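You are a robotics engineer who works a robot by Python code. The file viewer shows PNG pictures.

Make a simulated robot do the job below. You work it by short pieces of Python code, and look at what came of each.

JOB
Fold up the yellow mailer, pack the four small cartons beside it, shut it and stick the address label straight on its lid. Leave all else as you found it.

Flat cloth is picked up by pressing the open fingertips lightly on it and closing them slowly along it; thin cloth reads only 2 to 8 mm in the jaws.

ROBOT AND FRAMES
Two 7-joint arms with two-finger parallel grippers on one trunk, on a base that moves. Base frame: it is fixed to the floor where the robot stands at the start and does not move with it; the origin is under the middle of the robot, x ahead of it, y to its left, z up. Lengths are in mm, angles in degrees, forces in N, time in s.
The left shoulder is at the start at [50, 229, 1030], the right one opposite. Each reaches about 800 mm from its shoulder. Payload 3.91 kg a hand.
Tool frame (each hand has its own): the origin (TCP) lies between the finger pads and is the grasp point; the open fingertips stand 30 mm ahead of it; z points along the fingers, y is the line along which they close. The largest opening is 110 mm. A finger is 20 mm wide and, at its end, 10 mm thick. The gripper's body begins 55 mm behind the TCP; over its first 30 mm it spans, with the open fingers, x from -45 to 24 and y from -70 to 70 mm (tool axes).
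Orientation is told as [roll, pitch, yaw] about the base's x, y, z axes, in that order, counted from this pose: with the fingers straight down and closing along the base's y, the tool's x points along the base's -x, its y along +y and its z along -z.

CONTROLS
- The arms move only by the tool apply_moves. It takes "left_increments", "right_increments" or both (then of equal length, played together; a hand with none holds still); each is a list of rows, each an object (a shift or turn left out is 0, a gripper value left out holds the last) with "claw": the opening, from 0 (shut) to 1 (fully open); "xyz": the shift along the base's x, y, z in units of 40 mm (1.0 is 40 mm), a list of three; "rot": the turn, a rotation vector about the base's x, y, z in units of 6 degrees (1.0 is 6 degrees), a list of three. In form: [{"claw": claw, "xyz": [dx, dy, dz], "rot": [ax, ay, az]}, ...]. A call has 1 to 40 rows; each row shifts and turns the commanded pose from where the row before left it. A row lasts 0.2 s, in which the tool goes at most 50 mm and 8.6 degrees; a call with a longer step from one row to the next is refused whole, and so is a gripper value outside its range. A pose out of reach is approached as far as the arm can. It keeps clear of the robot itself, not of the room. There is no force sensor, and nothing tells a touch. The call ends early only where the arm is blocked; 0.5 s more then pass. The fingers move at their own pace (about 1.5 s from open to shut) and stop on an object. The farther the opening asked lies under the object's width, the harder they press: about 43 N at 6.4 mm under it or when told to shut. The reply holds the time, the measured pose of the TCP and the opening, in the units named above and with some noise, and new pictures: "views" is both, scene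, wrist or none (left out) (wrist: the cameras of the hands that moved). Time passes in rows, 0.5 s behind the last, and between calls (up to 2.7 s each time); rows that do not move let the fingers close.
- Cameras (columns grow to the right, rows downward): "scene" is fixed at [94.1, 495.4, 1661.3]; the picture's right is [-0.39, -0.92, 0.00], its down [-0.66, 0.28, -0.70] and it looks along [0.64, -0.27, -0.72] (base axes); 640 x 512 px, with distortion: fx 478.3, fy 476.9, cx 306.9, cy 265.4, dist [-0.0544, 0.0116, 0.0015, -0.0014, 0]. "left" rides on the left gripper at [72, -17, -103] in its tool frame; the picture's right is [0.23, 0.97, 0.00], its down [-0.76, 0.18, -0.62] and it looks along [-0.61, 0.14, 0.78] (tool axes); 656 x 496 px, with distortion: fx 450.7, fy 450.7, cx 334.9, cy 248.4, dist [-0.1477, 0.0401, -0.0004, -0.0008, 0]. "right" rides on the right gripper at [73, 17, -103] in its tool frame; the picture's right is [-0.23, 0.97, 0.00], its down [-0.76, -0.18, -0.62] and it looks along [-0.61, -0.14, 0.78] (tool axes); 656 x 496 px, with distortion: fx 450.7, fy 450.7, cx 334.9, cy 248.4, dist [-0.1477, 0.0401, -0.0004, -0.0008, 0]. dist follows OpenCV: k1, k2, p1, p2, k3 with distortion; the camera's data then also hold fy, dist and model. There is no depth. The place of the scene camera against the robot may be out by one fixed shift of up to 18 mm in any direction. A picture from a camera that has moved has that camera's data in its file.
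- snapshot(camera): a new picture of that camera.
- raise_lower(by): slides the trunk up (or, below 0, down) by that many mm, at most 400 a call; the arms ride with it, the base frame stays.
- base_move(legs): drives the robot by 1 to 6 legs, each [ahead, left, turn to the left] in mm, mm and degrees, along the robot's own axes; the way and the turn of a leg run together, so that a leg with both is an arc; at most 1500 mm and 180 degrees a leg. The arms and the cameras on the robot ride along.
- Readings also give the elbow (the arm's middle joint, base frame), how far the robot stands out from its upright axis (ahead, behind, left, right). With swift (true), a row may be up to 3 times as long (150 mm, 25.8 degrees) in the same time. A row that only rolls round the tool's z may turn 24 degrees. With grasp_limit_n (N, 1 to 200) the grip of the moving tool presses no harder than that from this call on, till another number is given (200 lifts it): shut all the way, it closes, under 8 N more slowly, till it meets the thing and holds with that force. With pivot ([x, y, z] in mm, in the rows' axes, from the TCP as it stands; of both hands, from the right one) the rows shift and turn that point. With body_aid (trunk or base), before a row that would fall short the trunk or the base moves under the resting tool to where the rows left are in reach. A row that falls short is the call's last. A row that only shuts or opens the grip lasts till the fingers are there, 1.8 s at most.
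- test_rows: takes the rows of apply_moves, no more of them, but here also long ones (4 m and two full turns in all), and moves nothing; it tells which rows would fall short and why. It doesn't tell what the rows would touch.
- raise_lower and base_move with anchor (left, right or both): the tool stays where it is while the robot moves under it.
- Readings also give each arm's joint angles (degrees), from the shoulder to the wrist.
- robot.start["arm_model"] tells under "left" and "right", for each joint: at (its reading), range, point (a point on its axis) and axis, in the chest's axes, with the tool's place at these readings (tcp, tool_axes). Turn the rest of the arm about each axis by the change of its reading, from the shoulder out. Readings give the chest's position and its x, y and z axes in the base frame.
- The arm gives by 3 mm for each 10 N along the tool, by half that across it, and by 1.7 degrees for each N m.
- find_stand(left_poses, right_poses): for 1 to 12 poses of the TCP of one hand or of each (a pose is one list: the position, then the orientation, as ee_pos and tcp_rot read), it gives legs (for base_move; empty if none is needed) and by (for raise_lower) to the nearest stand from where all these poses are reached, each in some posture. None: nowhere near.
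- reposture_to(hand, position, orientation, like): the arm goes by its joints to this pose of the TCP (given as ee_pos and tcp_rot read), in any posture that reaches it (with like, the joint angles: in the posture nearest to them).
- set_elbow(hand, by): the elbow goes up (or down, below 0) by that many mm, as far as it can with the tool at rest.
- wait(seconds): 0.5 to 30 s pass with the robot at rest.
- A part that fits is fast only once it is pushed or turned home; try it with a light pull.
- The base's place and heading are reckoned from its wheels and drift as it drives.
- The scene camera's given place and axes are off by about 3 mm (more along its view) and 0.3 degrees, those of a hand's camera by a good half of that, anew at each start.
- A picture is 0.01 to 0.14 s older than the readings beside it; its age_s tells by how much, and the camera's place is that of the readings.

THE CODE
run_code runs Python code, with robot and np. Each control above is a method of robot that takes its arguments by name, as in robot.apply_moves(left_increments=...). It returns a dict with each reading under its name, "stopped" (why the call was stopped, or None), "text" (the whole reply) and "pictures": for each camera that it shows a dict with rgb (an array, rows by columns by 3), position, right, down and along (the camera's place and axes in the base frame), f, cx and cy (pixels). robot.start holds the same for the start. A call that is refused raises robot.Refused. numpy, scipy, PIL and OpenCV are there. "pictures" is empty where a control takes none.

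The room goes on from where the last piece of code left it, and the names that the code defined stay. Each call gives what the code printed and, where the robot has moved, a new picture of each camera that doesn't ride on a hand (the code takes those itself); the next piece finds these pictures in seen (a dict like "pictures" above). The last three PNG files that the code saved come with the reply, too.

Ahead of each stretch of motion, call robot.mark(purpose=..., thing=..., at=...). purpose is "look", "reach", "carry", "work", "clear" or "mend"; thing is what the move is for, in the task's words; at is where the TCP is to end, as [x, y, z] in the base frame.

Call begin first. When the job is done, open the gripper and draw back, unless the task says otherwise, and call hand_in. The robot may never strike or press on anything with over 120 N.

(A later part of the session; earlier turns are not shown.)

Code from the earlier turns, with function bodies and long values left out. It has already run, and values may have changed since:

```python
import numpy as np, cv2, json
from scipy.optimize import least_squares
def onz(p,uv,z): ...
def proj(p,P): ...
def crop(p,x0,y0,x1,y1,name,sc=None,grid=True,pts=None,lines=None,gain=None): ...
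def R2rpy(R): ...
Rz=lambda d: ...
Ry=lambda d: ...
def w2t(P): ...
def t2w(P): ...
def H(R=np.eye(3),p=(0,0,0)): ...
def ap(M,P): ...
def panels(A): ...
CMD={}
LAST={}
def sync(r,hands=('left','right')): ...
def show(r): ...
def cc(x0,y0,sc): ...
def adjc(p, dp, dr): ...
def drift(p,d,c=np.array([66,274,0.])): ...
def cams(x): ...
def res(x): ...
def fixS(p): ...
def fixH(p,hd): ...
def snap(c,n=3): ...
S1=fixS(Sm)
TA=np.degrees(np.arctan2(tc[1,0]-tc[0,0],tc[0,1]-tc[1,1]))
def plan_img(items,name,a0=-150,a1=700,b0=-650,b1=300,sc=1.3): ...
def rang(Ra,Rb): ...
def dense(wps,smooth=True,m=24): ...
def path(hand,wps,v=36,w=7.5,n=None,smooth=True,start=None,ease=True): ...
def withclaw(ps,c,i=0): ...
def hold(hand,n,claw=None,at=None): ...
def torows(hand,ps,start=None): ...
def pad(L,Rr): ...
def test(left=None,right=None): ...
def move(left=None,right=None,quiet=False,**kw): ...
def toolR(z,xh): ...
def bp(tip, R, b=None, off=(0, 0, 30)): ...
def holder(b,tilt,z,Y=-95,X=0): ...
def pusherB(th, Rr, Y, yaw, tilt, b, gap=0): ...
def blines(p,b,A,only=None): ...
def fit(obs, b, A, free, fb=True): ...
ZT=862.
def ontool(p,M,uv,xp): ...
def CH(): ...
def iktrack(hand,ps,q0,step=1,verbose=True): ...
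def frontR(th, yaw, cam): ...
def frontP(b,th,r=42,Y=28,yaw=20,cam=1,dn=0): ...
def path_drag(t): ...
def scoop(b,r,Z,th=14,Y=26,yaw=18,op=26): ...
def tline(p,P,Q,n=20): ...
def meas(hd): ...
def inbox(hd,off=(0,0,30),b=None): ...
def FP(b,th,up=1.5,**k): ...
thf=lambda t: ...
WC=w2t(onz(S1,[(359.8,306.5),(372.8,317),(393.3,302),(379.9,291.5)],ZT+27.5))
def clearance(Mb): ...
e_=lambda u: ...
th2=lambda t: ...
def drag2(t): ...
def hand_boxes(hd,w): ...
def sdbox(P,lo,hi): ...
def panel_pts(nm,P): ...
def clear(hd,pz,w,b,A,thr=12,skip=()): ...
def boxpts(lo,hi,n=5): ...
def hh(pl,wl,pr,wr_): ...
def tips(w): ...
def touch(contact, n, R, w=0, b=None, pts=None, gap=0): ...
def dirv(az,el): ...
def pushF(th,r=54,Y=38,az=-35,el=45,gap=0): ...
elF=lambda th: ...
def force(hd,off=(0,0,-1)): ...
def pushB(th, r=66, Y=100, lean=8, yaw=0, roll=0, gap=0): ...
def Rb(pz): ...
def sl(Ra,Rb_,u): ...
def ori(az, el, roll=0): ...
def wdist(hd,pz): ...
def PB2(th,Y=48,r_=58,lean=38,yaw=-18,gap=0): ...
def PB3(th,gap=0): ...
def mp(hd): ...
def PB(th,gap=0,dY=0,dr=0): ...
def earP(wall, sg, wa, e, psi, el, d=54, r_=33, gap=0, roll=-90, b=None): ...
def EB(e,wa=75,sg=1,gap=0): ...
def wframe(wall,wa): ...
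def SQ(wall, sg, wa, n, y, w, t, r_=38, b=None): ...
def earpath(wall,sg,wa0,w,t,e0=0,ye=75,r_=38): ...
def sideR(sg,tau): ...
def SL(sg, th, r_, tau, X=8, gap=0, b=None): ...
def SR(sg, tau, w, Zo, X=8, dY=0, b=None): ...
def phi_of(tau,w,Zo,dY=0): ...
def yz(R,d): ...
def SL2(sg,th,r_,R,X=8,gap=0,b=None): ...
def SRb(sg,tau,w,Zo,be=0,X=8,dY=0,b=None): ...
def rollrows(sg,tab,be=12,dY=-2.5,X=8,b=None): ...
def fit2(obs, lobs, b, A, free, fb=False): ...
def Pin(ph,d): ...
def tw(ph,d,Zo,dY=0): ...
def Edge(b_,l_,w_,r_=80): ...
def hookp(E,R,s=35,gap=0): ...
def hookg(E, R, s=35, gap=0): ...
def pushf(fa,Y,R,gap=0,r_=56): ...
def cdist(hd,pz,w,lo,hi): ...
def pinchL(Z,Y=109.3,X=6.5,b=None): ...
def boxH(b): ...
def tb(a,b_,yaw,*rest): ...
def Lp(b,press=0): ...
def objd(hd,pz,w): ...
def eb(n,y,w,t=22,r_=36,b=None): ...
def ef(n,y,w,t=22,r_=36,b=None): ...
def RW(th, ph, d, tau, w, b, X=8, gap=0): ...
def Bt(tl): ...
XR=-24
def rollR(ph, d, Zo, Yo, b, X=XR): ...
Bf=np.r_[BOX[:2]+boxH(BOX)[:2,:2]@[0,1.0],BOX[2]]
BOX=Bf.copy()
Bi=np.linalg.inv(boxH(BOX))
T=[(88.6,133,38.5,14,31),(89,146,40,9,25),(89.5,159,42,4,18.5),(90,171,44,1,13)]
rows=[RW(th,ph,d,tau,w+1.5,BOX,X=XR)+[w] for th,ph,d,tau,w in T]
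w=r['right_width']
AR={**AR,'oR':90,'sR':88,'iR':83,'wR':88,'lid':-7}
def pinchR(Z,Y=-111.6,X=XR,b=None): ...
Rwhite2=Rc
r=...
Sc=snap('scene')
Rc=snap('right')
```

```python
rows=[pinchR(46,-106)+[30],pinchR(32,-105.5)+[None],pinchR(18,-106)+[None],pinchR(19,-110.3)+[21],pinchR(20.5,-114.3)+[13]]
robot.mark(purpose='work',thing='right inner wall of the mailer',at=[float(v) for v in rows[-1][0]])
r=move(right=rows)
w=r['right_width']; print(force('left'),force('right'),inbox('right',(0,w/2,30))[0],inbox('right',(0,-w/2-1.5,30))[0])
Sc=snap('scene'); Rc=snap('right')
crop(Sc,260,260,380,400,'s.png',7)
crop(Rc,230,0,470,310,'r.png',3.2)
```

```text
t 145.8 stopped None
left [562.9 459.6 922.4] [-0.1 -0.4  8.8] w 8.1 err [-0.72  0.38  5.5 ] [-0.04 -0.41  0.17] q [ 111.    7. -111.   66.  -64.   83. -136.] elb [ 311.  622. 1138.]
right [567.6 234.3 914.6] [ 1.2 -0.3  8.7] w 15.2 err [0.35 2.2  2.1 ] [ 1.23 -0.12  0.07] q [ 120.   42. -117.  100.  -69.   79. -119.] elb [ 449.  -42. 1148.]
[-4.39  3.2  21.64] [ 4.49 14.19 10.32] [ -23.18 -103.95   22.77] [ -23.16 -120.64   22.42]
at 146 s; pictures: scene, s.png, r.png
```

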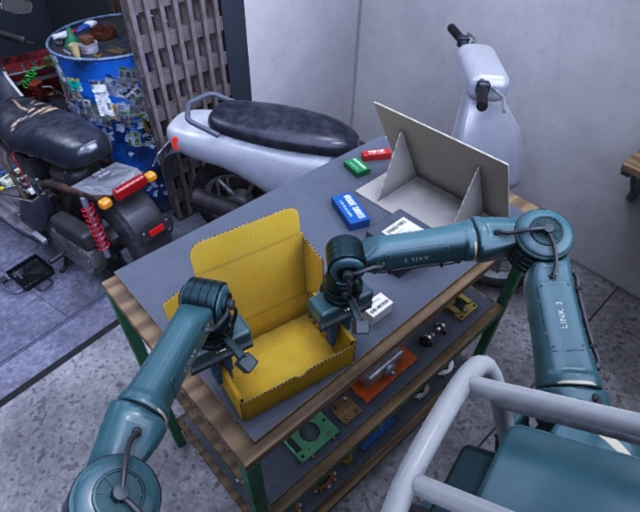

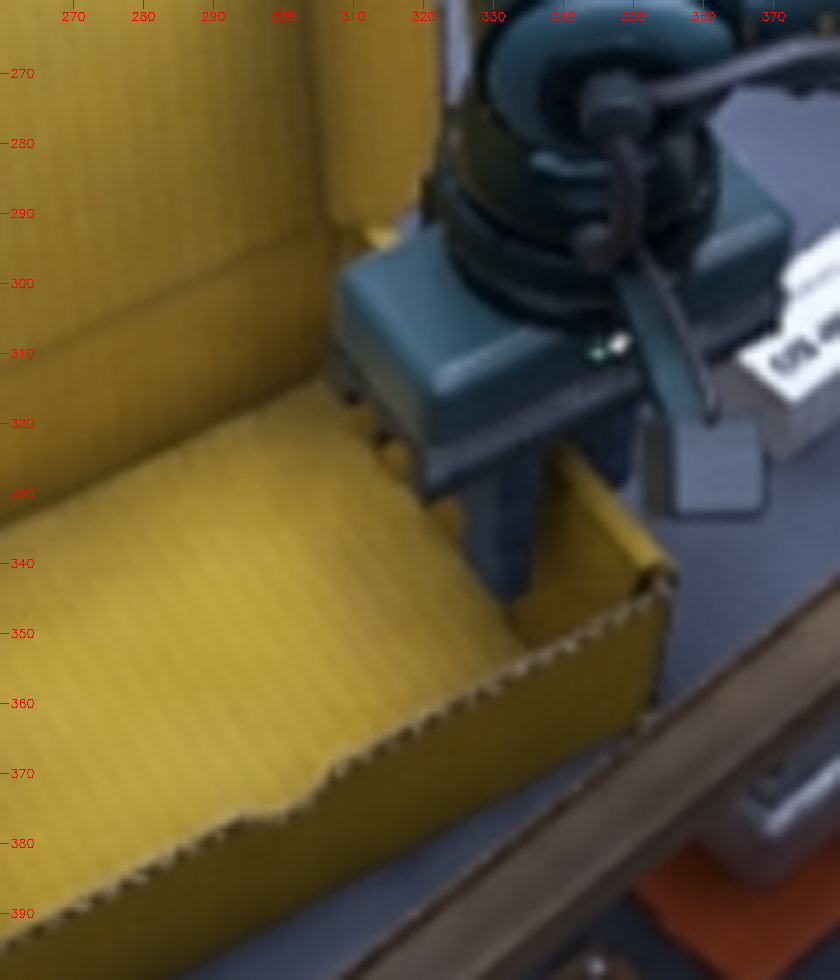

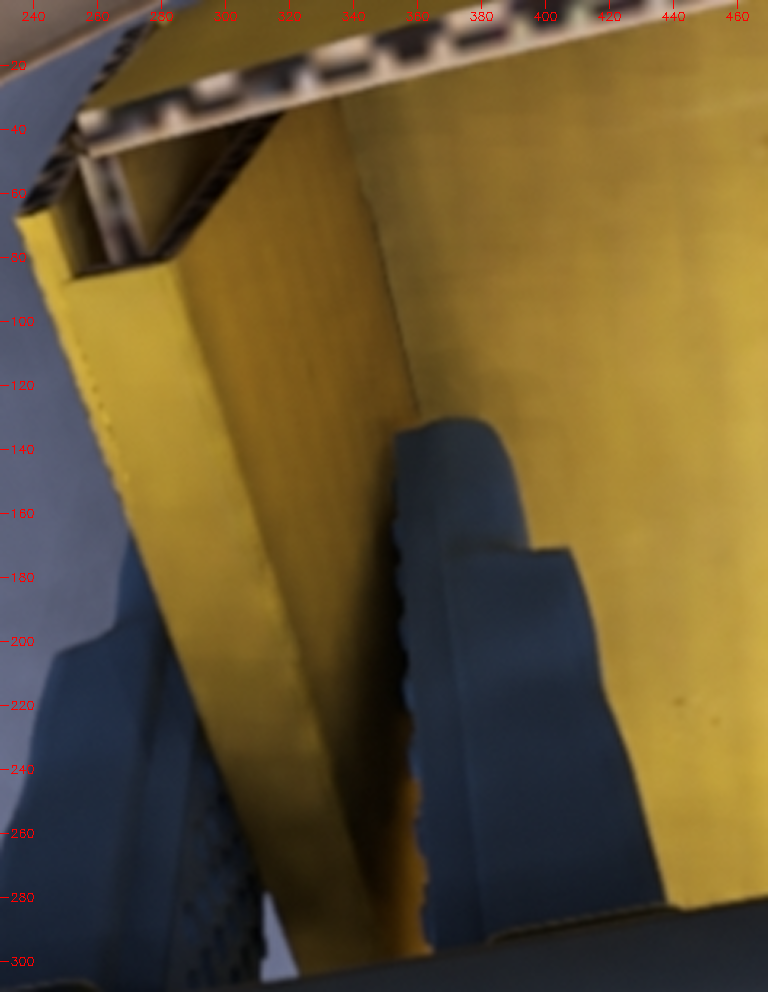

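```python
r=move(right=[pinchR(21.5,-112.8)+[0],pinchR(21.5,-112)+[None]],quiet=True)
print(r['right_width'],force('right'),inbox('right')[0])
if r['right_width']<10.5:
    r=move(right=[pinchR(17,-112)+[None],pinchR(14,-112)+[None]])
    print(force('right'),inbox('right')[0])
Sc=snap('scene'); Rc=snap('right')
crop(Sc,260,260,380,400,'s.png',7)
crop(Rc,230,0,470,310,'r.png',3.2)
```

```text
8.6 [ -2.37 -19.68   5.33] [ -24.3  -114.85   22.1 ]
t 147.0 stopped None
left [562.7 459.5 922.4] [ 0.  -0.5  8.8] w 8.1 err [-0.92  0.28  5.5 ] [ 0.08 -0.49  0.17] q [ 111.    7. -111.   66.  -64.   83. -136.] elb [ 309.  617. 1138.]
right [566.9 231.7 914.1] [-0.2 -0.2  8.9] w 8.5 err [-0.01 -2.67  8.1 ] [-0.17 -0.23  0.27] q [ 120.   41. -117.  100.  -69.   80. -119.] elb [ 452.  -39. 1147.]
[ -2.73 -17.6   30.3 ] [ -24.3  -114.74   22.1 ]
at 147 s; pictures: scene, s.png, r.png
```

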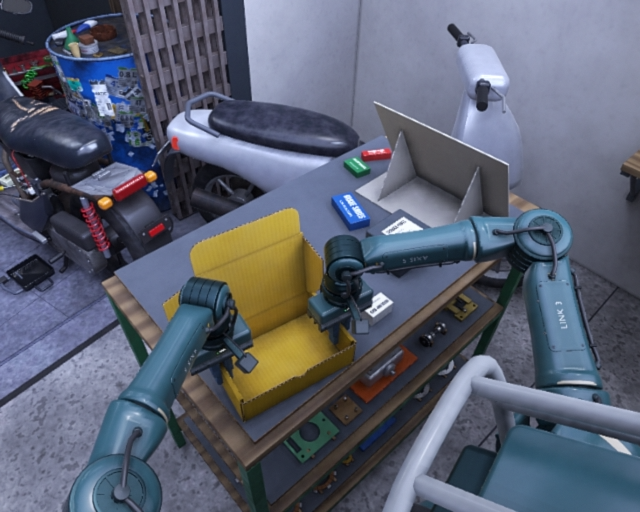

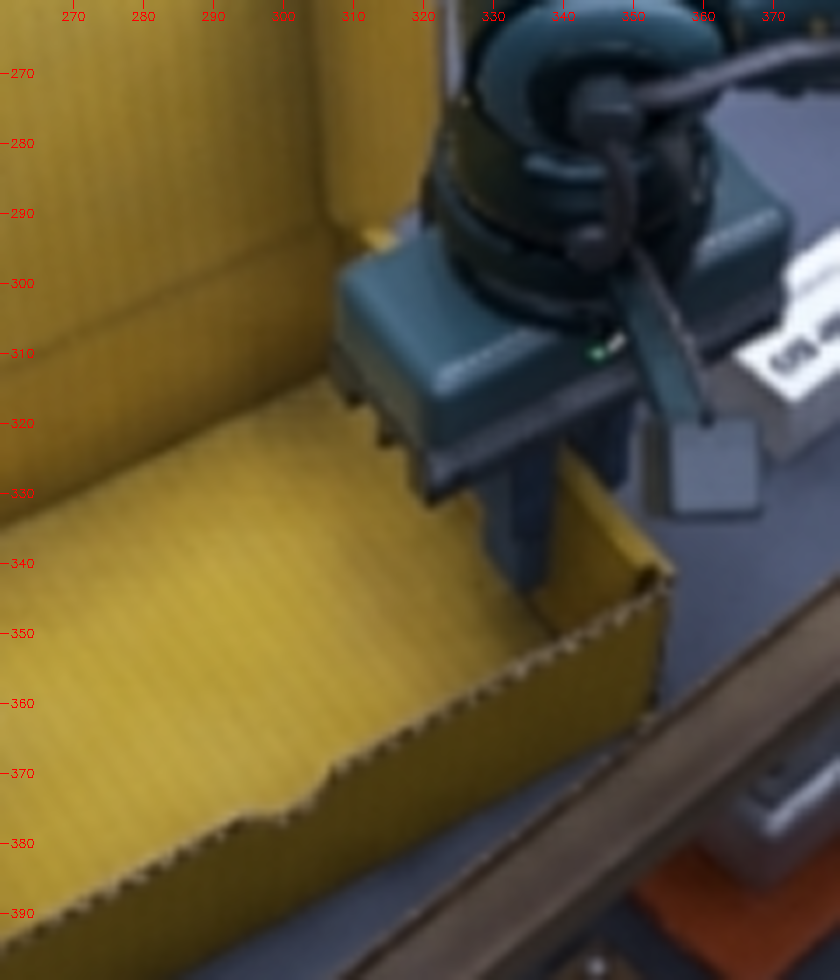

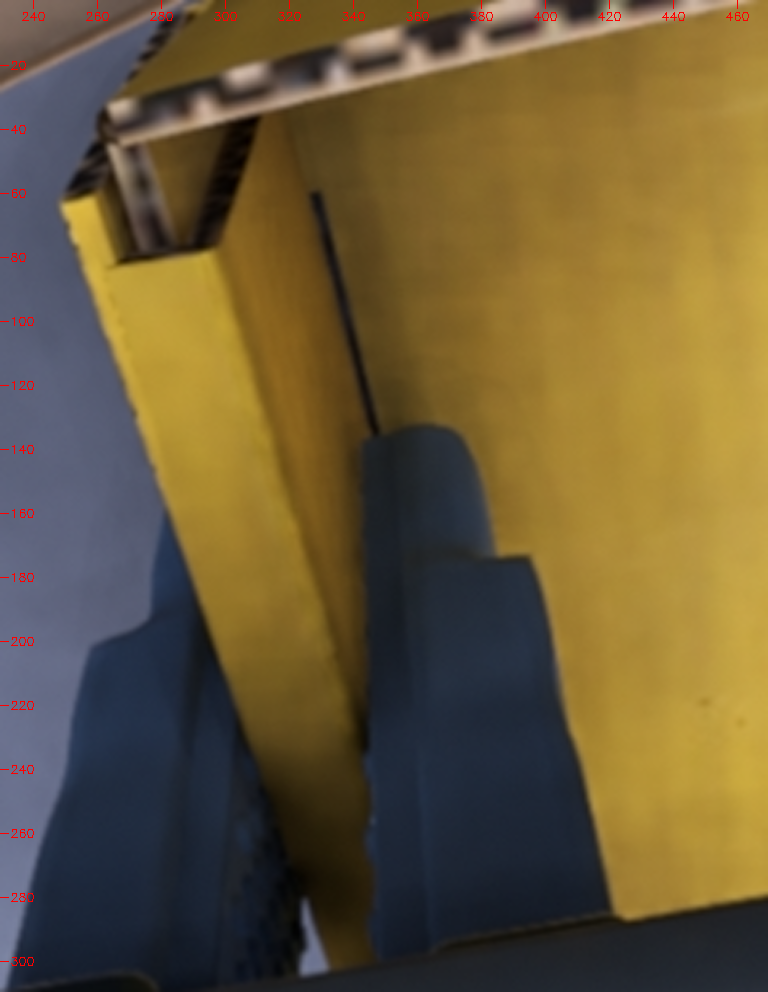

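```python
crop(S1,320,135,410,240,'s1.png',10)
crop(Sc,320,135,410,240,'s.png',10)
crop(S1,340,90,560,280,'s2.png',5)
print(WC)
```

```text
[[  74.36 -328.54   27.5 ]
 [  38.05 -328.65   27.5 ]
 [  36.86 -389.16   27.5 ]
 [  74.78 -389.6    27.5 ]]
at 147 s; pictures: s1.png, s.png, s2.png
```

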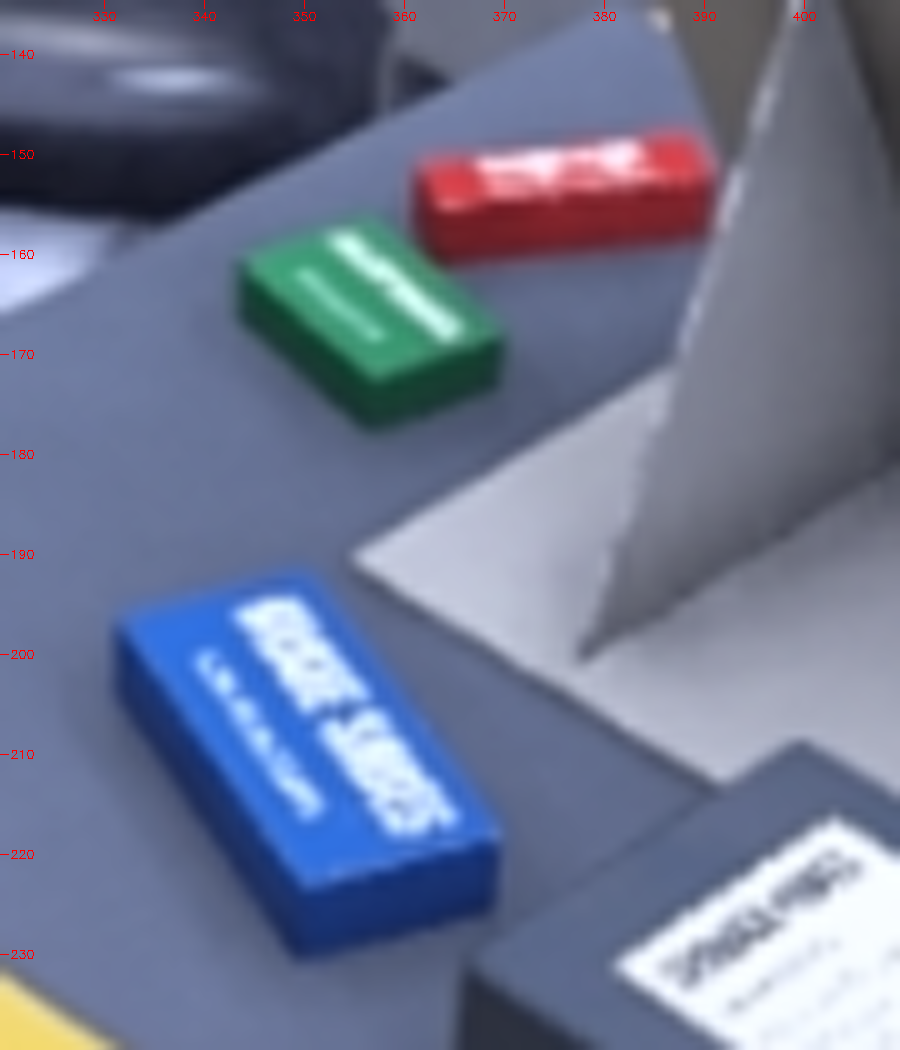

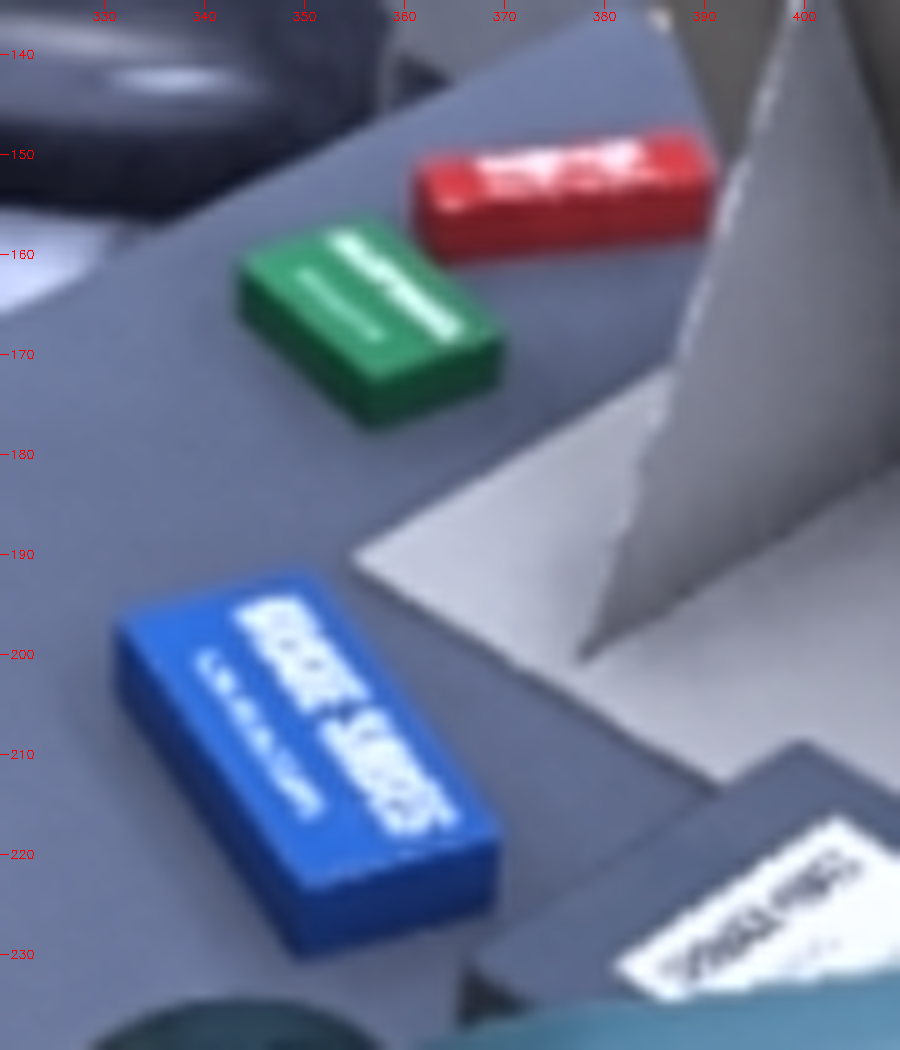

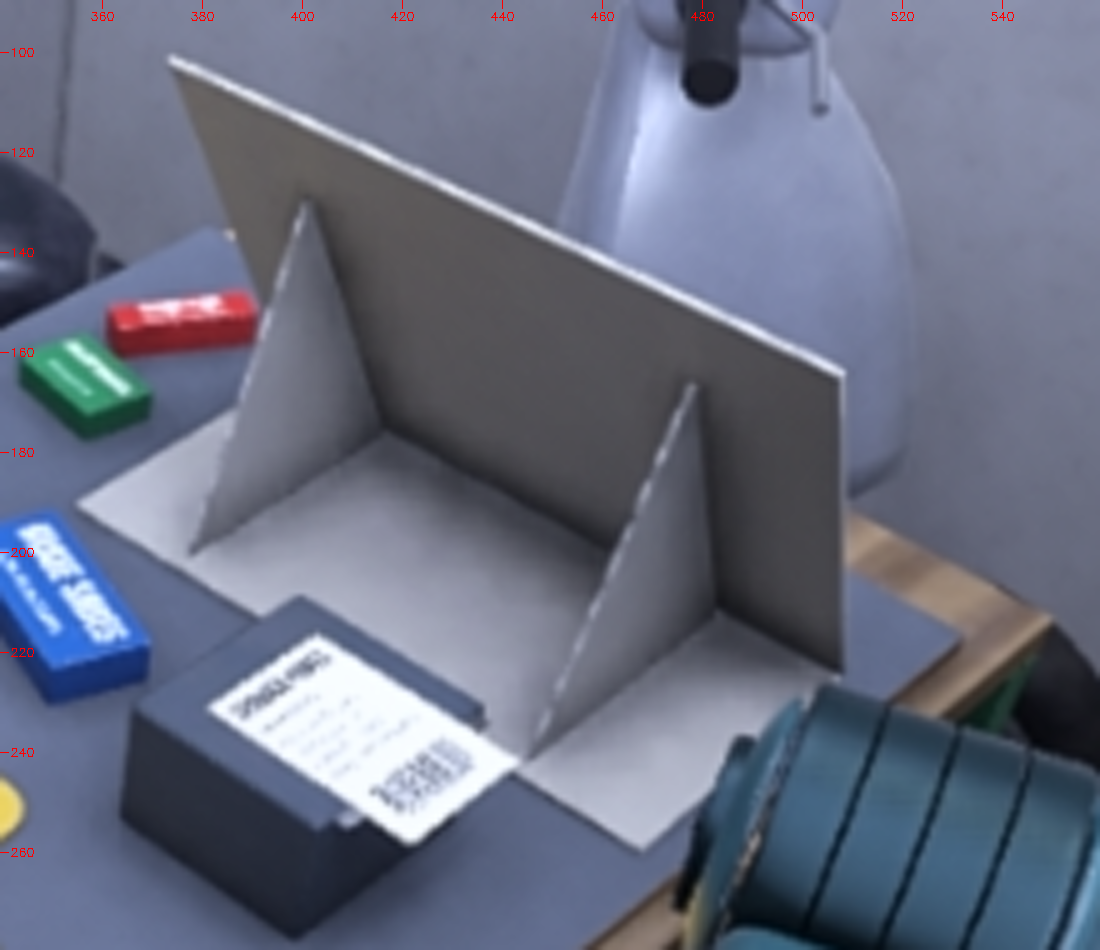

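```python
def cub(x):
    a,b,yw,L,W,hh_=x; return lambda s: t2w(np.r_[np.array([a,b])+Rz(yw)[:2,:2]@[s[0]*L/2,s[1]*W/2],s[2]*hh_])
def fitcub(obs,x0):
    f=lambda x:np.concatenate([proj(c,cub(x)(s))[0]-np.array(uv) for c,uv,s in obs])
    so=least_squares(f,np.array(x0,float)); print(so.x.round(1),'res',np.abs(so.fun).max().round(1)); return so.x
def cublines(p,x):
    c=cub(x); S=[(1,1),(1,-1),(-1,-1),(-1,1)]; L=[]
    for i in range(4):
        for z in (0,1): L.append(tuple(proj(p,np.array([c(S[i]+(z,)),c(S[(i+1)%4]+(z,))]))))
        L.append(tuple(proj(p,np.array([c(S[i]+(0,)),c(S[i]+(1,))]))))
    return L
h=cc(320,135,10); CT={}
CT['blue']=fitcub([(Sc,h(*q),s) for q,s in [((115,618),(1,1,1)),((307,567),(1,-1,1)),((500,832),(-1,-1,1)),((305,888),(-1,1,1)),((117,688),(1,1,0)),((298,963),(-1,1,0)),((494,910),(-1,-1,0))]],[320,-540,-20,120,55,25])
CT['green']=fitcub([(Sc,h(*q),s) for q,s in [((237,260),(1,1,1)),((372,213),(1,-1,1)),((503,338),(-1,-1,1)),((375,378),(-1,1,1)),((239,313),(1,1,0)),((372,433),(-1,1,0)),((499,392),(-1,-1,0))]],[450,-700,-10,75,45,20])
CT['red']=fitcub([(Sc,h(*q),s) for q,s in [((413,161),(-1,1,1)),((697,126),(1,1,1)),((718,178),(1,-1,1)),((440,210),(-1,-1,1)),((416,235),(-1,1,0)),((447,267),(-1,-1,0)),((712,237),(1,-1,0))]],[460,-790,-115,85,25,25])
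h=cc(360,195,10)
CT['disp']=fitcub([(Sc,h(*q),s) for q,s in [((68,362),(1,1,1)),((400,140),(1,-1,1)),((768,358),(-1,-1,1)),((438,612),(-1,1,1)),((42,585),(1,1,0)),((388,832),(-1,1,0))]],[145,-525,0,110,115,75])
LB=np.array([w2t(np.ravel(onz(Sc,h(*q),ZT+CT['disp'][5]+1))) for q in [(213,367),(437,215),(843,475),(622,645)]]); print(LB.round(1))
h=cc(340,90,5)
print('stand base',[w2t(np.ravel(onz(Sc,h(*q),ZT+4))).round().tolist() for q in [(77,502),(640,850),(843,672),(190,553),(385,428),(532,757),(718,608)]])
for q in [(170,58),(845,372),(305,200),(693,383)]:
    print(q,[w2t(np.ravel(onz(Sc,h(*q),ZT+z))).round().tolist() for z in (150,180,210)])
CT['white']=np.array([56,-359,90,61,37.5,27.5])
L=sum([cublines(Rwhite2,CT['white'])],[]); crop(Rwhite2,0,130,240,350,'r.png',4,lines=L)
```

```text
[ 319.1 -545.4  -20.1  115.1   53.9   24.7] res 0.3
[ 447.3 -701.2  -12.1   69.    44.    18.7] res 0.4
[ 452.1 -788.6 -118.3   84.9   23.9   22. ] res 0.9
[ 143.9 -529.5    1.4  106.8  118.1   70.5] res 0.3
[[ 172.6 -492.2   71.5]
 [ 174.2 -571.1   71.5]
 [  56.6 -570.9   71.5]
 [  55.2 -492.2   71.5]]
stand base [[378.0, -626.0, 4.0], [18.0, -633.0, 4.0], [25.0, -818.0, 4.0], [308.0, -639.0, 4.0], [313.0, -806.0, 4.0], [91.0, -647.0, 4.0], [96.0, -813.0, 4.0]]
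(170, 58) [[506.0, -816.0, 150.0], [468.0, -770.0, 180.0], [429.0, -724.0, 210.0]]
(845, 372) [[81.0, -831.0, 150.0], [62.0, -784.0, 180.0], [43.0, -737.0, 210.0]]
(305, 200) [[353.0, -754.0, 150.0], [322.0, -711.0, 180.0], [290.0, -668.0, 210.0]]
(693, 383) [[123.0, -766.0, 150.0], [103.0, -723.0, 180.0], [82.0, -679.0, 210.0]]
at 147 s; pictures: r.png
```

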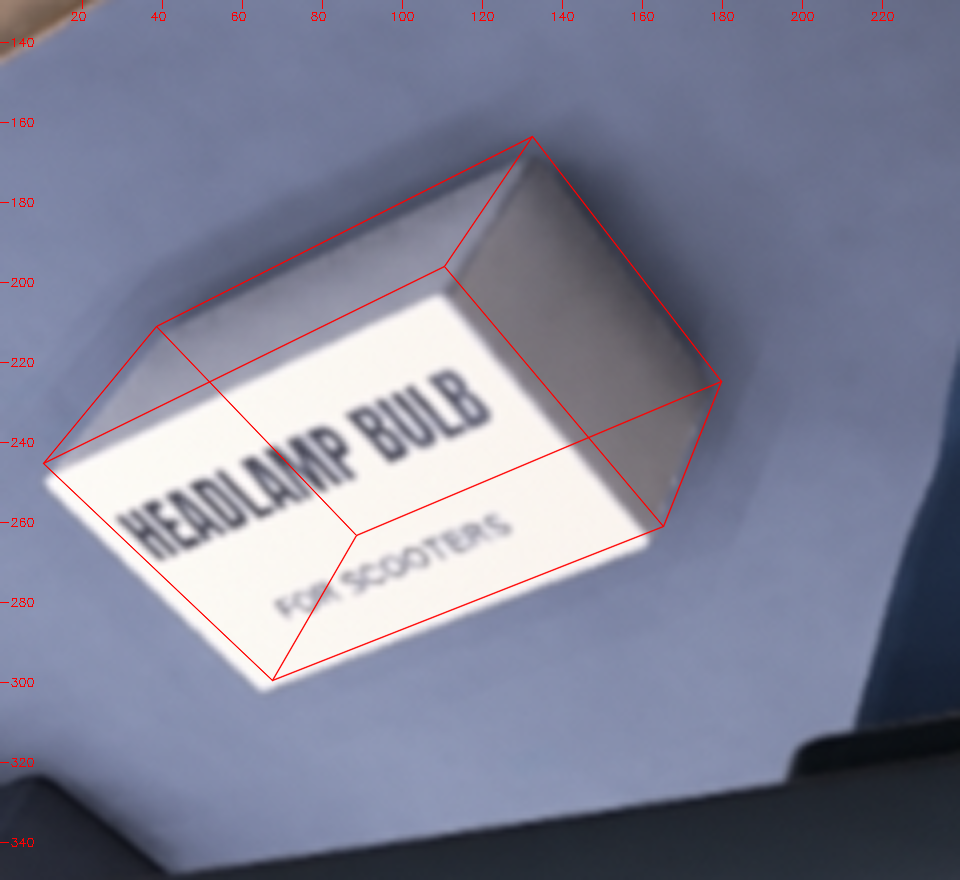

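```python
CT['white']=np.array([57.5,-360,90,60,36,27.5])
def tp(a,b,z,Rt): Rw=Rz(TA)@Rt; return [t2w([a,b,z])-30*Rw[:,2],Rw]
def pose6(pz): return [float(v) for v in np.r_[pz[0],R2rpy(pz[1])]]
def where(res):
    x,y,hd=LAST['robot x, y, heading']
    for f_,l_,t_ in res.get('legs') or []:
        m=np.radians(hd+t_/2); k=1 if t_==0 else np.sin(np.radians(t_/2))/np.radians(t_/2)
        x+=k*(f_*np.cos(m)-l_*np.sin(m)); y+=k*(f_*np.sin(m)+l_*np.cos(m)); hd+=t_
    return w2t([x,y,ZT])[:2].round(),round(hd-TA,1),res.get('by')
for nm in ('blue','green','red'):
    a,b,yw=CT[nm][:3]
    for el in (90,65):
        az=yw if nm!='red' else yw+180
        pz=tp(a,b,6,ori(az,el,-90) if el<90 else Rz(az)@toolR([0,0,-1],[1,0,0]))
        res=robot.find_stand(right_poses=[pose6(pz)]); print(nm,el,res.get('text'),where(res))
```

```text
blue 90 legs: [[75.0, -300.0, 0.0], [0.0, 0.0, 30.0]]
by: 0.0 (array([-334., -342.]), np.float64(29.9), 0.0)
blue 65 legs: [[75.0, -150.0, 0.0], [0.0, 0.0, 15.0]]
by: 0.0 (array([-334., -192.]), np.float64(14.9), 0.0)
green 90 legs: [[75.0, -525.0, 0.0], [0.0, 0.0, 60.0]]
by: 0.0 (array([-335., -567.]), np.float64(59.9), 0.0)
green 65 legs: [[75.0, -450.0, 0.0], [0.0, 0.0, 60.0]]
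by: 0.0 (array([-335., -492.]), np.float64(59.9), 0.0)
red 90 legs: [[75.0, -600.0, 0.0], [0.0, 0.0, 60.0]]
by: 0.0 (array([-335., -642.]), np.float64(59.9), 0.0)
red 65 legs: [[75.0, -675.0, 0.0], [0.0, 0.0, 60.0]]
by: 0.0 (array([-335., -717.]), np.float64(59.9), 0.0)
at 147 s; pictures: scene
```

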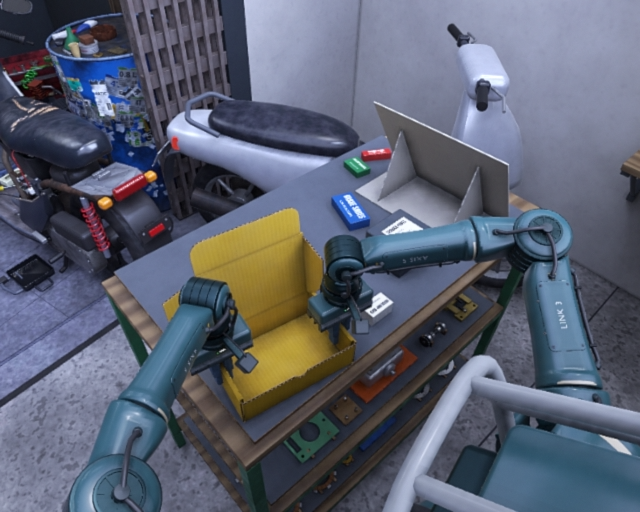

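```python
robot.mark(purpose='clear',thing='side walls of the mailer',at=[float(v) for v in mp('right')[0]+[0,0,65]])
Lr=[[mp('left')[0]+[0,0,0.5],CMD['left'][1],None],[mp('left')[0]+[0,0,1],CMD['left'][1],32]]
Rr=[[mp('right')[0]+[0,0,0.5],CMD['right'][1],None],[mp('right')[0]+[0,0,1],CMD['right'][1],32]]
r=move(left=Lr,right=Rr)
Sc=snap('scene'); Rc=snap('right'); Lc=snap('left')
crop(Sc,160,190,400,450,'s.png',4)
crop(Rc,200,0,500,320,'r.png',3,gain=.8)
crop(Lc,200,0,500,320,'l.png',3,gain=.8)
```

```text
t 147.9 stopped None
left [562.8 458.2 922.2] [-0.3  0.2  8.3] w 32.8 err [ 0.1 -1.3 -1.2] [-0.33  0.15 -0.33] q [ 111.    7. -110.   67.  -63.   83. -136.] elb [ 310.  619. 1137.]
right [567.  231.2 914.6] [0.1 0.3 8.4] w 32.2 err [ 0.1 -0.5 -0.5] [ 0.05  0.31 -0.23] q [ 120.   42. -117.  100.  -69.   81. -119.] elb [ 448.  -40. 1149.]
at 148 s; pictures: scene, s.png, r.png, l.png
```

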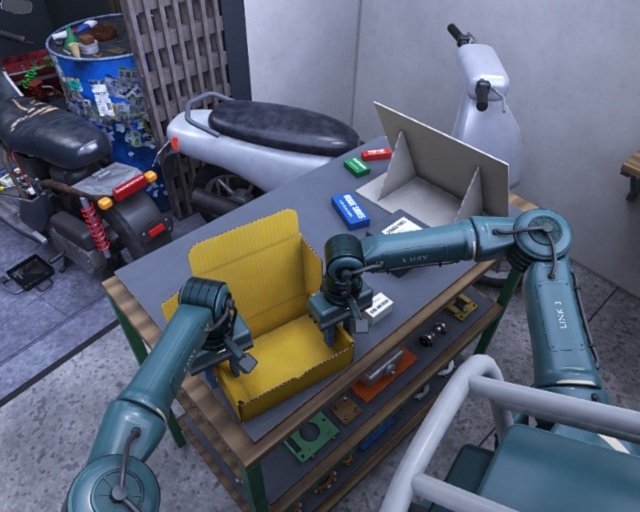

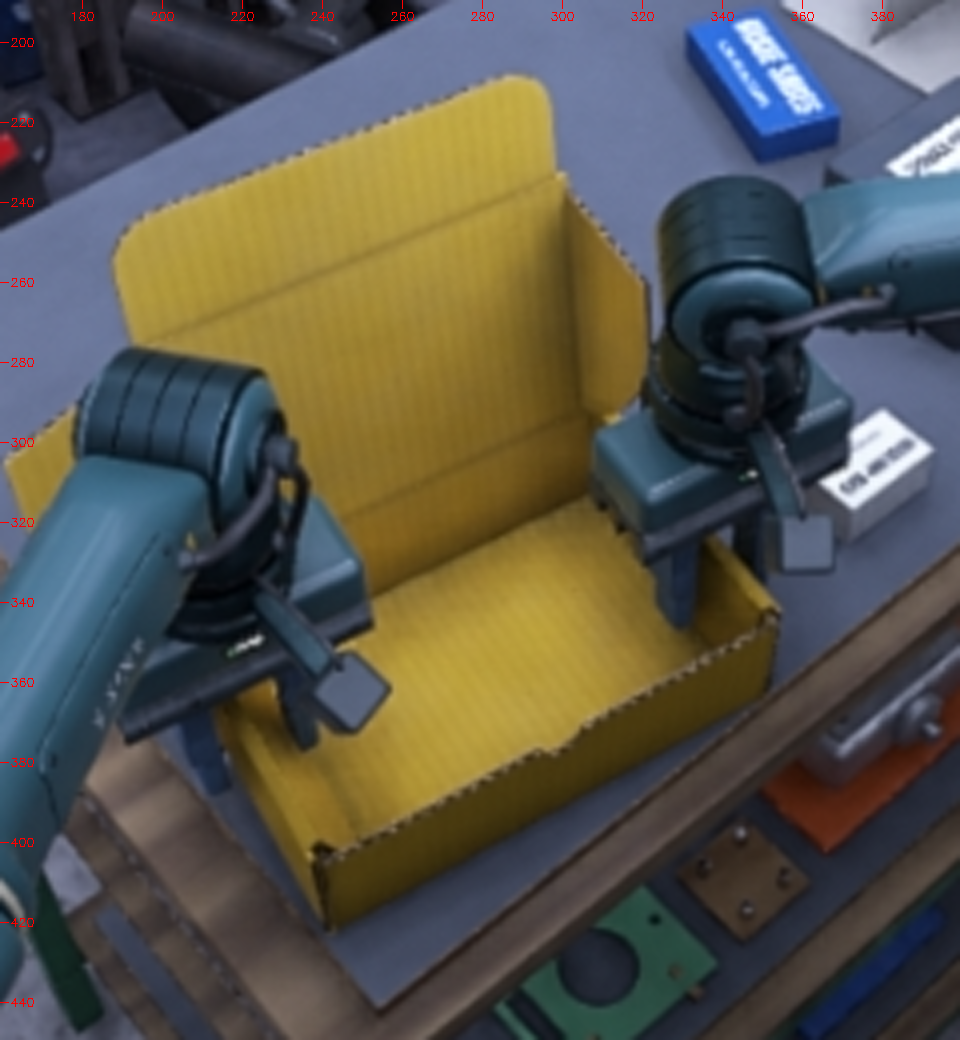

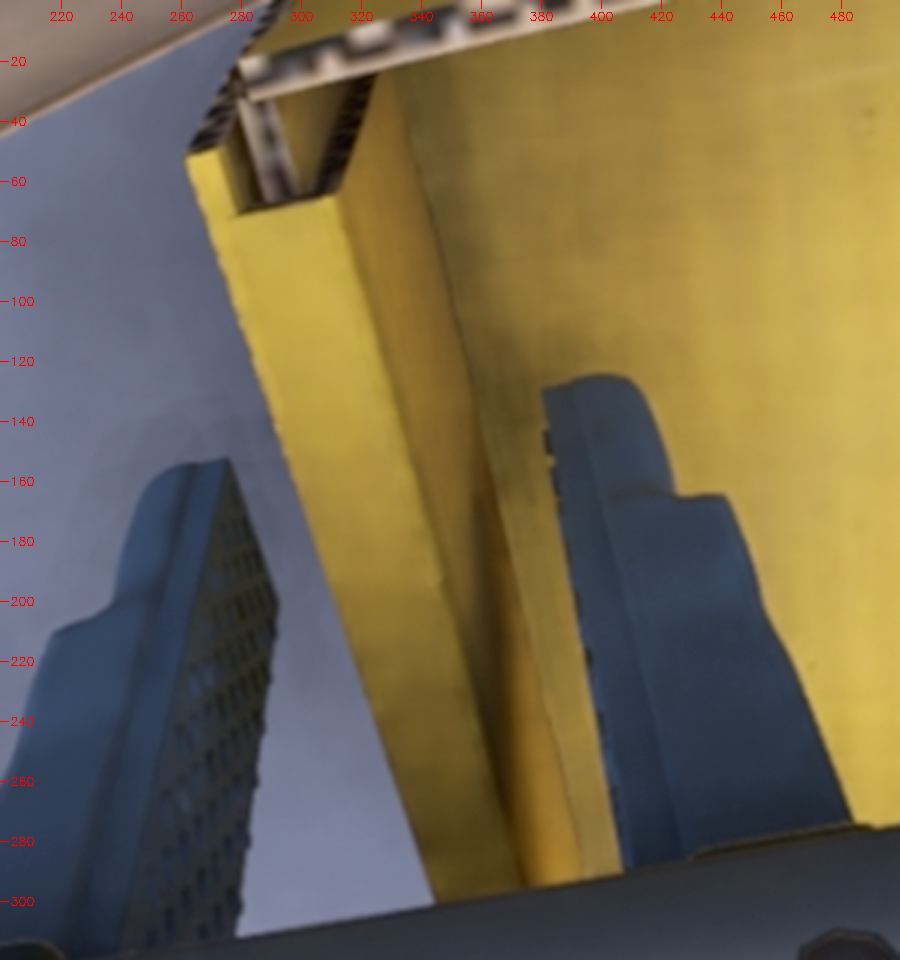

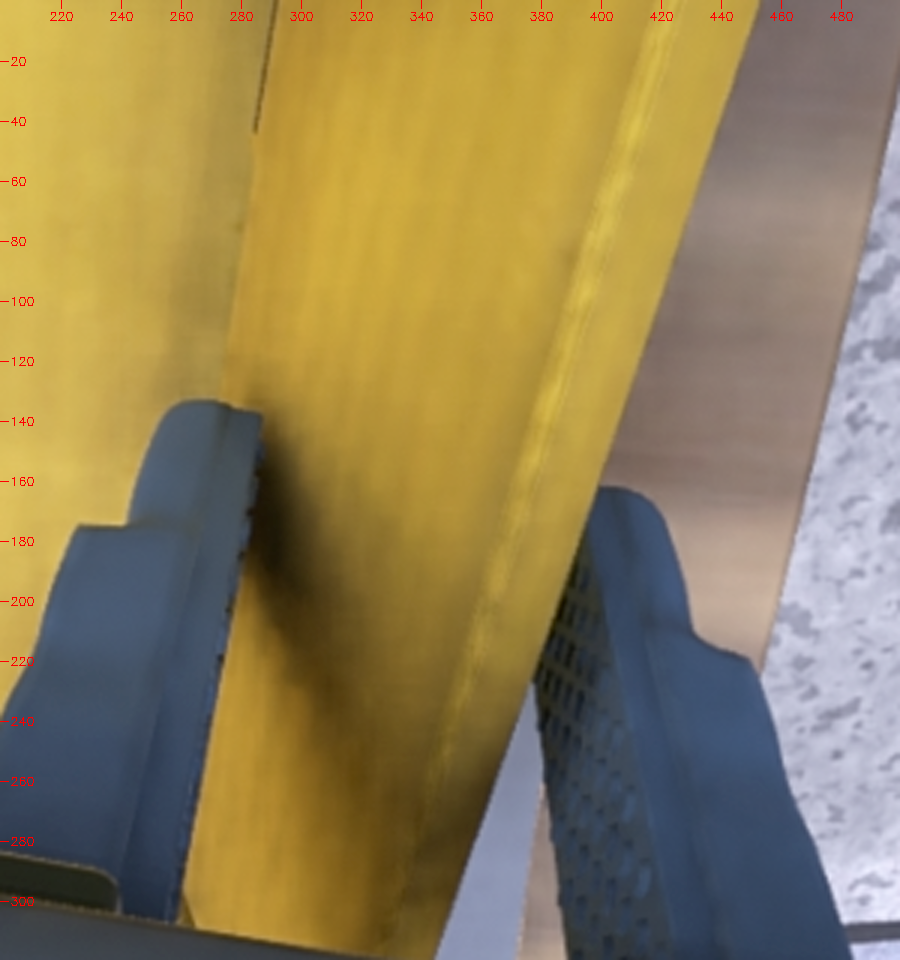

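```python
LOG=[]
_move=move
def move(left=None,right=None,quiet=False,**kw):
    r=_move(left=left,right=right,quiet=quiet,**kw); LOG.append(r['text'])
    odd=[l for l in r['text'].split('\n') if not l.startswith(('t:','left','right','trunk','robot x','stands','chest'))]
    if odd: print('ODD:',odd)
    return r
h=cc(160,190,4)
obs=[(Sc,h(328,928),'oL',(-75,0)),(Sc,h(771,690),'oR',(-75,0)),(Sc,h(778,612),'oR',(-75,-68,-1.3)),(Sc,h(590,497),'base',(73.2,-106.5,1.3)),(Sc,h(566,174),'lid',(143.5,-105)),(Sc,h(645,280),'wR',(117,-60)),(Sc,h(5,463),'wL',(117,60)),(Sc,h(312,848),'oL',(-75,68,-1.3))]
h=cc(200,0,3)
obs+=[(Rc,h(186,156),'oR',(-75,-68,-1.3)),(Rc,h(240,62),'f',(-68,-112,-1.3))]
lobs=[(Rc,h(436,900),'oR',(0,-68,-1.3),(1,-68,-1.3)),(Rc,h(580,870),'base',(0,-106.3,1.3),(1,-106.3,1.3)),(Rc,h(410,140),'base',(0,-106.3,1.3),(1,-106.3,1.3)),(Lc,h(758,0),'oL',(0,68,-1.3),(1,68,-1.3)),(Lc,h(437,955),'oL',(0,68,-1.3),(1,68,-1.3))]
b2,A9=fit2(obs,lobs,BOX,{**AR,'oL':87,'sL':65,'iL':95,'oR':89,'sR':90,'iR':90},['oL','oR','f','lid','wR'],fb=True)
print(w2t([b2[0],b2[1],ZT]),b2[2]-TA, inbox('left',b=b2)[0], inbox('right',b=b2)[0])
crop(Sc,160,190,400,450,'s.png',4,lines=blines(Sc,b2,A9))
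```

```text
box [571.5 348.1   9. ] {'oL': 87.0, 'oR': 90.0, 'f': 86.7, 'lid': -5.9, 'wR': 87.3} res [ 2.4  0.4 -0.2  0.5  1.3 -0.8  0.4 -1.4  0.2 -0.5  0.5  0.9 -0.1 -1.4 -0.2  3.   0.8  0.1 -0.3  0.1 -0.9  0.9  0.5  0.4 -1. ]
[  93.79 -133.81    0.  ] -9.662709426974667 [  8.45 109.92  30.2 ] [ -22.84 -114.75   22.6 ]
at 148 s; pictures: s.png
```

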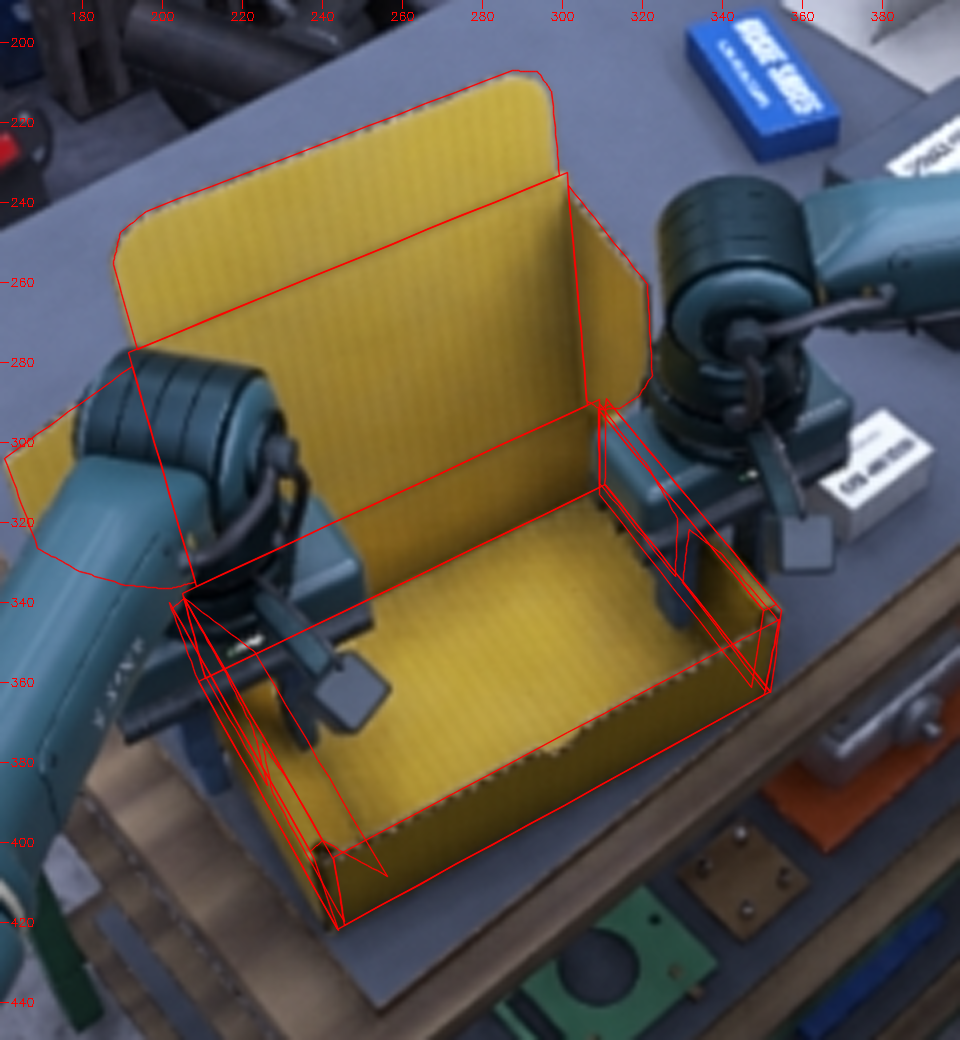

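```python
BOX=np.array([571.3,349.0,9.0]); Bi=np.linalg.inv(boxH(BOX))
AF=dict(f=87,b=89,lid=-6,oL=90,sL=90,iL=90,oR=90,sR=90,iR=90,efL=90,ebL=90,efR=90,ebR=90,wR=87)
R0=Rb(CMD['right']); t0=inbox('right')[0]
def pitchR(az,tilt): return Rz(az)@Ry(-tilt)@toolR([0,0,-1],[-1,0,0])
Rp=pitchR(30,55); print(Rp[:,2])
def topL(z,X=-57): return touch([X,112.5,z],[0,0,1],Rp)
wp=[bp([t0[0],t0[1],70],R0),bp([-35,-95,98],sl(R0,Rp,.12)),bp([-62,10,100],sl(R0,Rp,.7)),topL(86,-60),topL(75)]
Q=path('right',wp,v=42,w=8.3)
PLx=pinchL(30,Y=109.9,X=8.4)
for i,pz in enumerate(Q+[topL(70.6)]): print(i,ap(Bi,pz[0]+30*pz[1][:,2]).round(),round(wdist('right',pz)),clear('right',pz,32 if i<3 else 0,BOX,AF,thr=8),hh(PLx,8,pz,0))
o=iktrack('right',Q,LAST['right_joint angles'],step=3)
test(right=Q+[topL(63)+[None]])
```

```text
[ 0.71  0.41 -0.57]
0 [ -23. -116.   45.] 424 [(0.3, 'body', 'wR'), (7.6, 'tip+', 'iR'), (7.6, 'tip+', 'sR'), (7.9, 'fin+', 'iR'), (7.9, 'fin+', 'sR')] (105.5, 'body', 'body')
1 [ -25. -111.   82.] 425 [] (101.7, 'body', 'body')
2 [-38. -89.  98.] 400 [] (81.2, 'body', 'body')
3 [-46. -68.  99.] 373 [] (66.2, 'body', 'body')
4 [-52. -48.  99.] 349 [] (62.2, 'body', 'body')
5 [-58. -25.  99.] 327 [] (50.4, 'cam', 'body')
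6 [-61.   0. 100.] 310 [] (29.4, 'cam', 'body')
7 [-63.  35. 100.] 305 [] (12.4, 'cam', 'body')
8 [-62.  76.  99.] 313 [] (4.2, 'cam', 'body')
9 [-60. 111.  95.] 318 [] (-1.6, 'cam', 'body')
10 [-57. 113.  83.] 317 [(3.6, 'tip+', 'oL'), (3.6, 'tip+', 'sL'), (3.6, 'tip-', 'iL'), (3.6, 'tip-', 'sL'), (3.7, 'tip+', 'iL'), (6.2, 'tip+', 'efL'), (6.6, 'tip-', 'oL'), (6.8, 'tip-', 'efL')] (-4.2, 'cam', 'body')
11 [-57. 112.  79.] 316 [(-0.8, 'tip+', 'oL'), (-0.8, 'tip-', 'iL'), (-0.8, 'tip-', 'sL'), (-0.5, 'tip+', 'sL'), (-0.1, 'tip+', 'iL'), (1.8, 'tip+', 'efL'), (2.9, 'tip-', 'efL'), (4.8, 'tip-', 'oL'), (6.2, 'tip+', 'f')] (-2.3, 'cam', 'body')
0 [ 122.   42. -116.  100.  -67.   83. -119.] 0.0 elb [ 259. -423.  123.]
3 [ 130.   42. -111.  112.  -74.   77. -113.] 0.0 elb [ 240. -423.  151.]
6 [ 131.   38. -110.  127.  -96.   66.  -97.] 0.0 elb [ 250. -403.  162.]
9 [ 124.   20. -109.  125. -125.   65.  -79.] 0.0 elb [ 300. -316.  163.]
10 [ 122.   19. -111.  125. -129.   65.  -78.] 0.0 elb [ 306. -313.  154.]
12 rows: every row is in reach
at 148 s; pictures: scene
```

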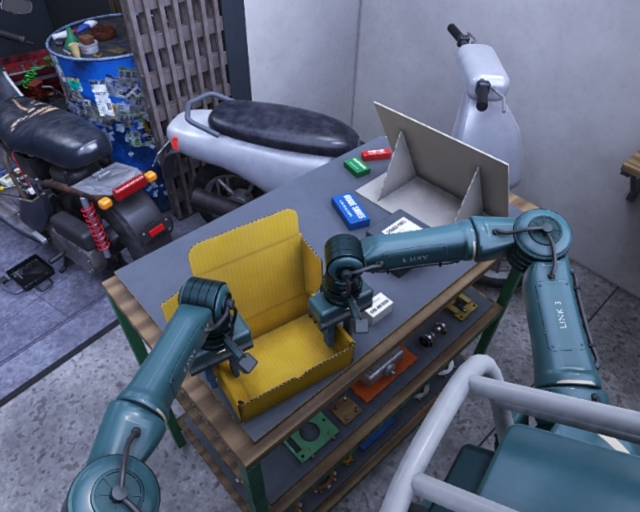

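```python
for be_ in (0,6):
    PLx=bp([8.4,109.9,30],Ry(be_)@sideR(1,0))
    print('lean',be_,[c for c in clear('left',PLx,8,BOX,AF,thr=20) if c[2] in('lid','wL','tk')])
    for az in (0,15,30):
        for tl in (62,70,76):
            Rp=pitchR(az,tl); pz=topL(71,-60); pz2=topL(82,-60)
            print(az,tl,hh(PLx,8,pz,0),hh(PLx,8,pz2,0)[0],round(wdist('right',pz)),[c for c in clear('right',pz,0,BOX,AF,thr=5) if c[2] in('f','TABLE')])
```

```text
lean 0 []
0 62 (20.3, 'cam', 'body') 20.6 365 []
0 70 (30.9, 'cam', 'body') 31.0 359 [(4.4, 'tip+', 'f'), (4.4, 'tip-', 'f')]
0 76 (38.6, 'cam', 'body') 38.2 357 [(3.2, 'tip-', 'f'), (3.3, 'tip+', 'f')]
15 62 (12.0, 'cam', 'body') 12.4 325 []
15 70 (22.6, 'cam', 'body') 22.8 315 [(4.2, 'tip+', 'f'), (4.6, 'tip-', 'f')]
15 76 (30.5, 'cam', 'body') 29.9 312 [(3.1, 'tip+', 'f'), (3.5, 'tip-', 'f')]
30 62 (6.5, 'cam', 'body') 7.2 299 [(4.5, 'tip+', 'f')]
30 70 (17.1, 'cam', 'body') 17.4 287 [(3.6, 'tip+', 'f')]
30 76 (25.2, 'cam', 'body') 24.5 283 [(2.7, 'tip+', 'f'), (3.9, 'tip-', 'f')]
lean 6 [(17.1, 'body', 'lid'), (17.1, 'body', 'wL')]
0 62 (33.7, 'cam', 'body') 34.4 365 []
0 70 (45.4, 'cam', 'body') 44.2 359 [(4.4, 'tip+', 'f'), (4.4, 'tip-', 'f')]
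0 76 (54.1, 'cam', 'body') 51.7 357 [(3.2, 'tip-', 'f'), (3.3, 'tip+', 'f')]
15 62 (25.0, 'cam', 'body') 25.6 325 []
15 70 (36.9, 'cam', 'body') 35.4 315 [(4.2, 'tip+', 'f'), (4.6, 'tip-', 'f')]
15 76 (45.8, 'cam', 'body') 42.9 312 [(3.1, 'tip+', 'f'), (3.5, 'tip-', 'f')]
30 62 (18.2, 'cam', 'body') 18.8 299 [(4.5, 'tip+', 'f')]
30 70 (30.4, 'cam', 'body') 28.6 287 [(3.6, 'tip+', 'f')]
30 76 (39.6, 'cam', 'body') 36.2 283 [(2.7, 'tip+', 'f'), (3.9, 'tip-', 'f')]
at 148 s; pictures: none, as the robot has not moved
```

```python
Rp=pitchR(5,65); PLx=pinchL(29,Y=109.9,X=8.4)
wp=[bp([t0[0],t0[1],70],R0),bp([-35,-95,98],sl(R0,Rp,.12)),bp([-60,10,100],sl(R0,Rp,.8)),topL(86,-57),topL(77,-56)]
Q=path('right',wp,v=42,w=8.3); Q[2][2]=0
print([hh(PLx,8,pz,0)[0] for pz in Q]); print(np.round(iktrack('right',Q,LAST['right_joint angles'],verbose=False)[-1][0]))
robot.mark(purpose='mend',thing='left inner wall of the mailer',at=[float(v) for v in Q[-1][0]])
r=move(left=[PLx+[0]],right=Q,grasp_limit_n=20)
Sc=snap('scene'); Rc=snap('right'); Lc=snap('left')
crop(Sc,160,300,330,470,'s.png',6)
crop(Rc,0,0,656,496,'r.png',1.5,lines=blines(Rc,BOX,AF,only=['f','oL']))
crop(Lc,200,0,500,320,'l.png',3,gain=.8)
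```

```text
[105.5, 101.9, 81.8, 67.4, 60.8, 58.1, 41.1, 21.0, 14.1, 15.2, 17.1, 17.7]
[ 128.   -2. -115.  118. -123.   87.  -50.]
t 151.4 stopped None
left [562.9 459.9 918.6] [0.  0.2 9. ] w 8.2 err [ 0.5   1.04 -2.4 ] [-0.03  0.2   0.  ] q [ 111.    7. -110.   67.  -63.   83. -135.] elb [ 310.  618. 1133.]
right [473.7 445.1 960.8] [  0.6 -64.5  13.7] w 0.0 err [1.69 0.32 0.06] [0.13 0.55 0.24] q [ 130.   -3. -117.  118. -121.   84.  -49.] elb [ 401.  180. 1220.]
at 151 s; pictures: scene, s.png, r.png, l.png
```

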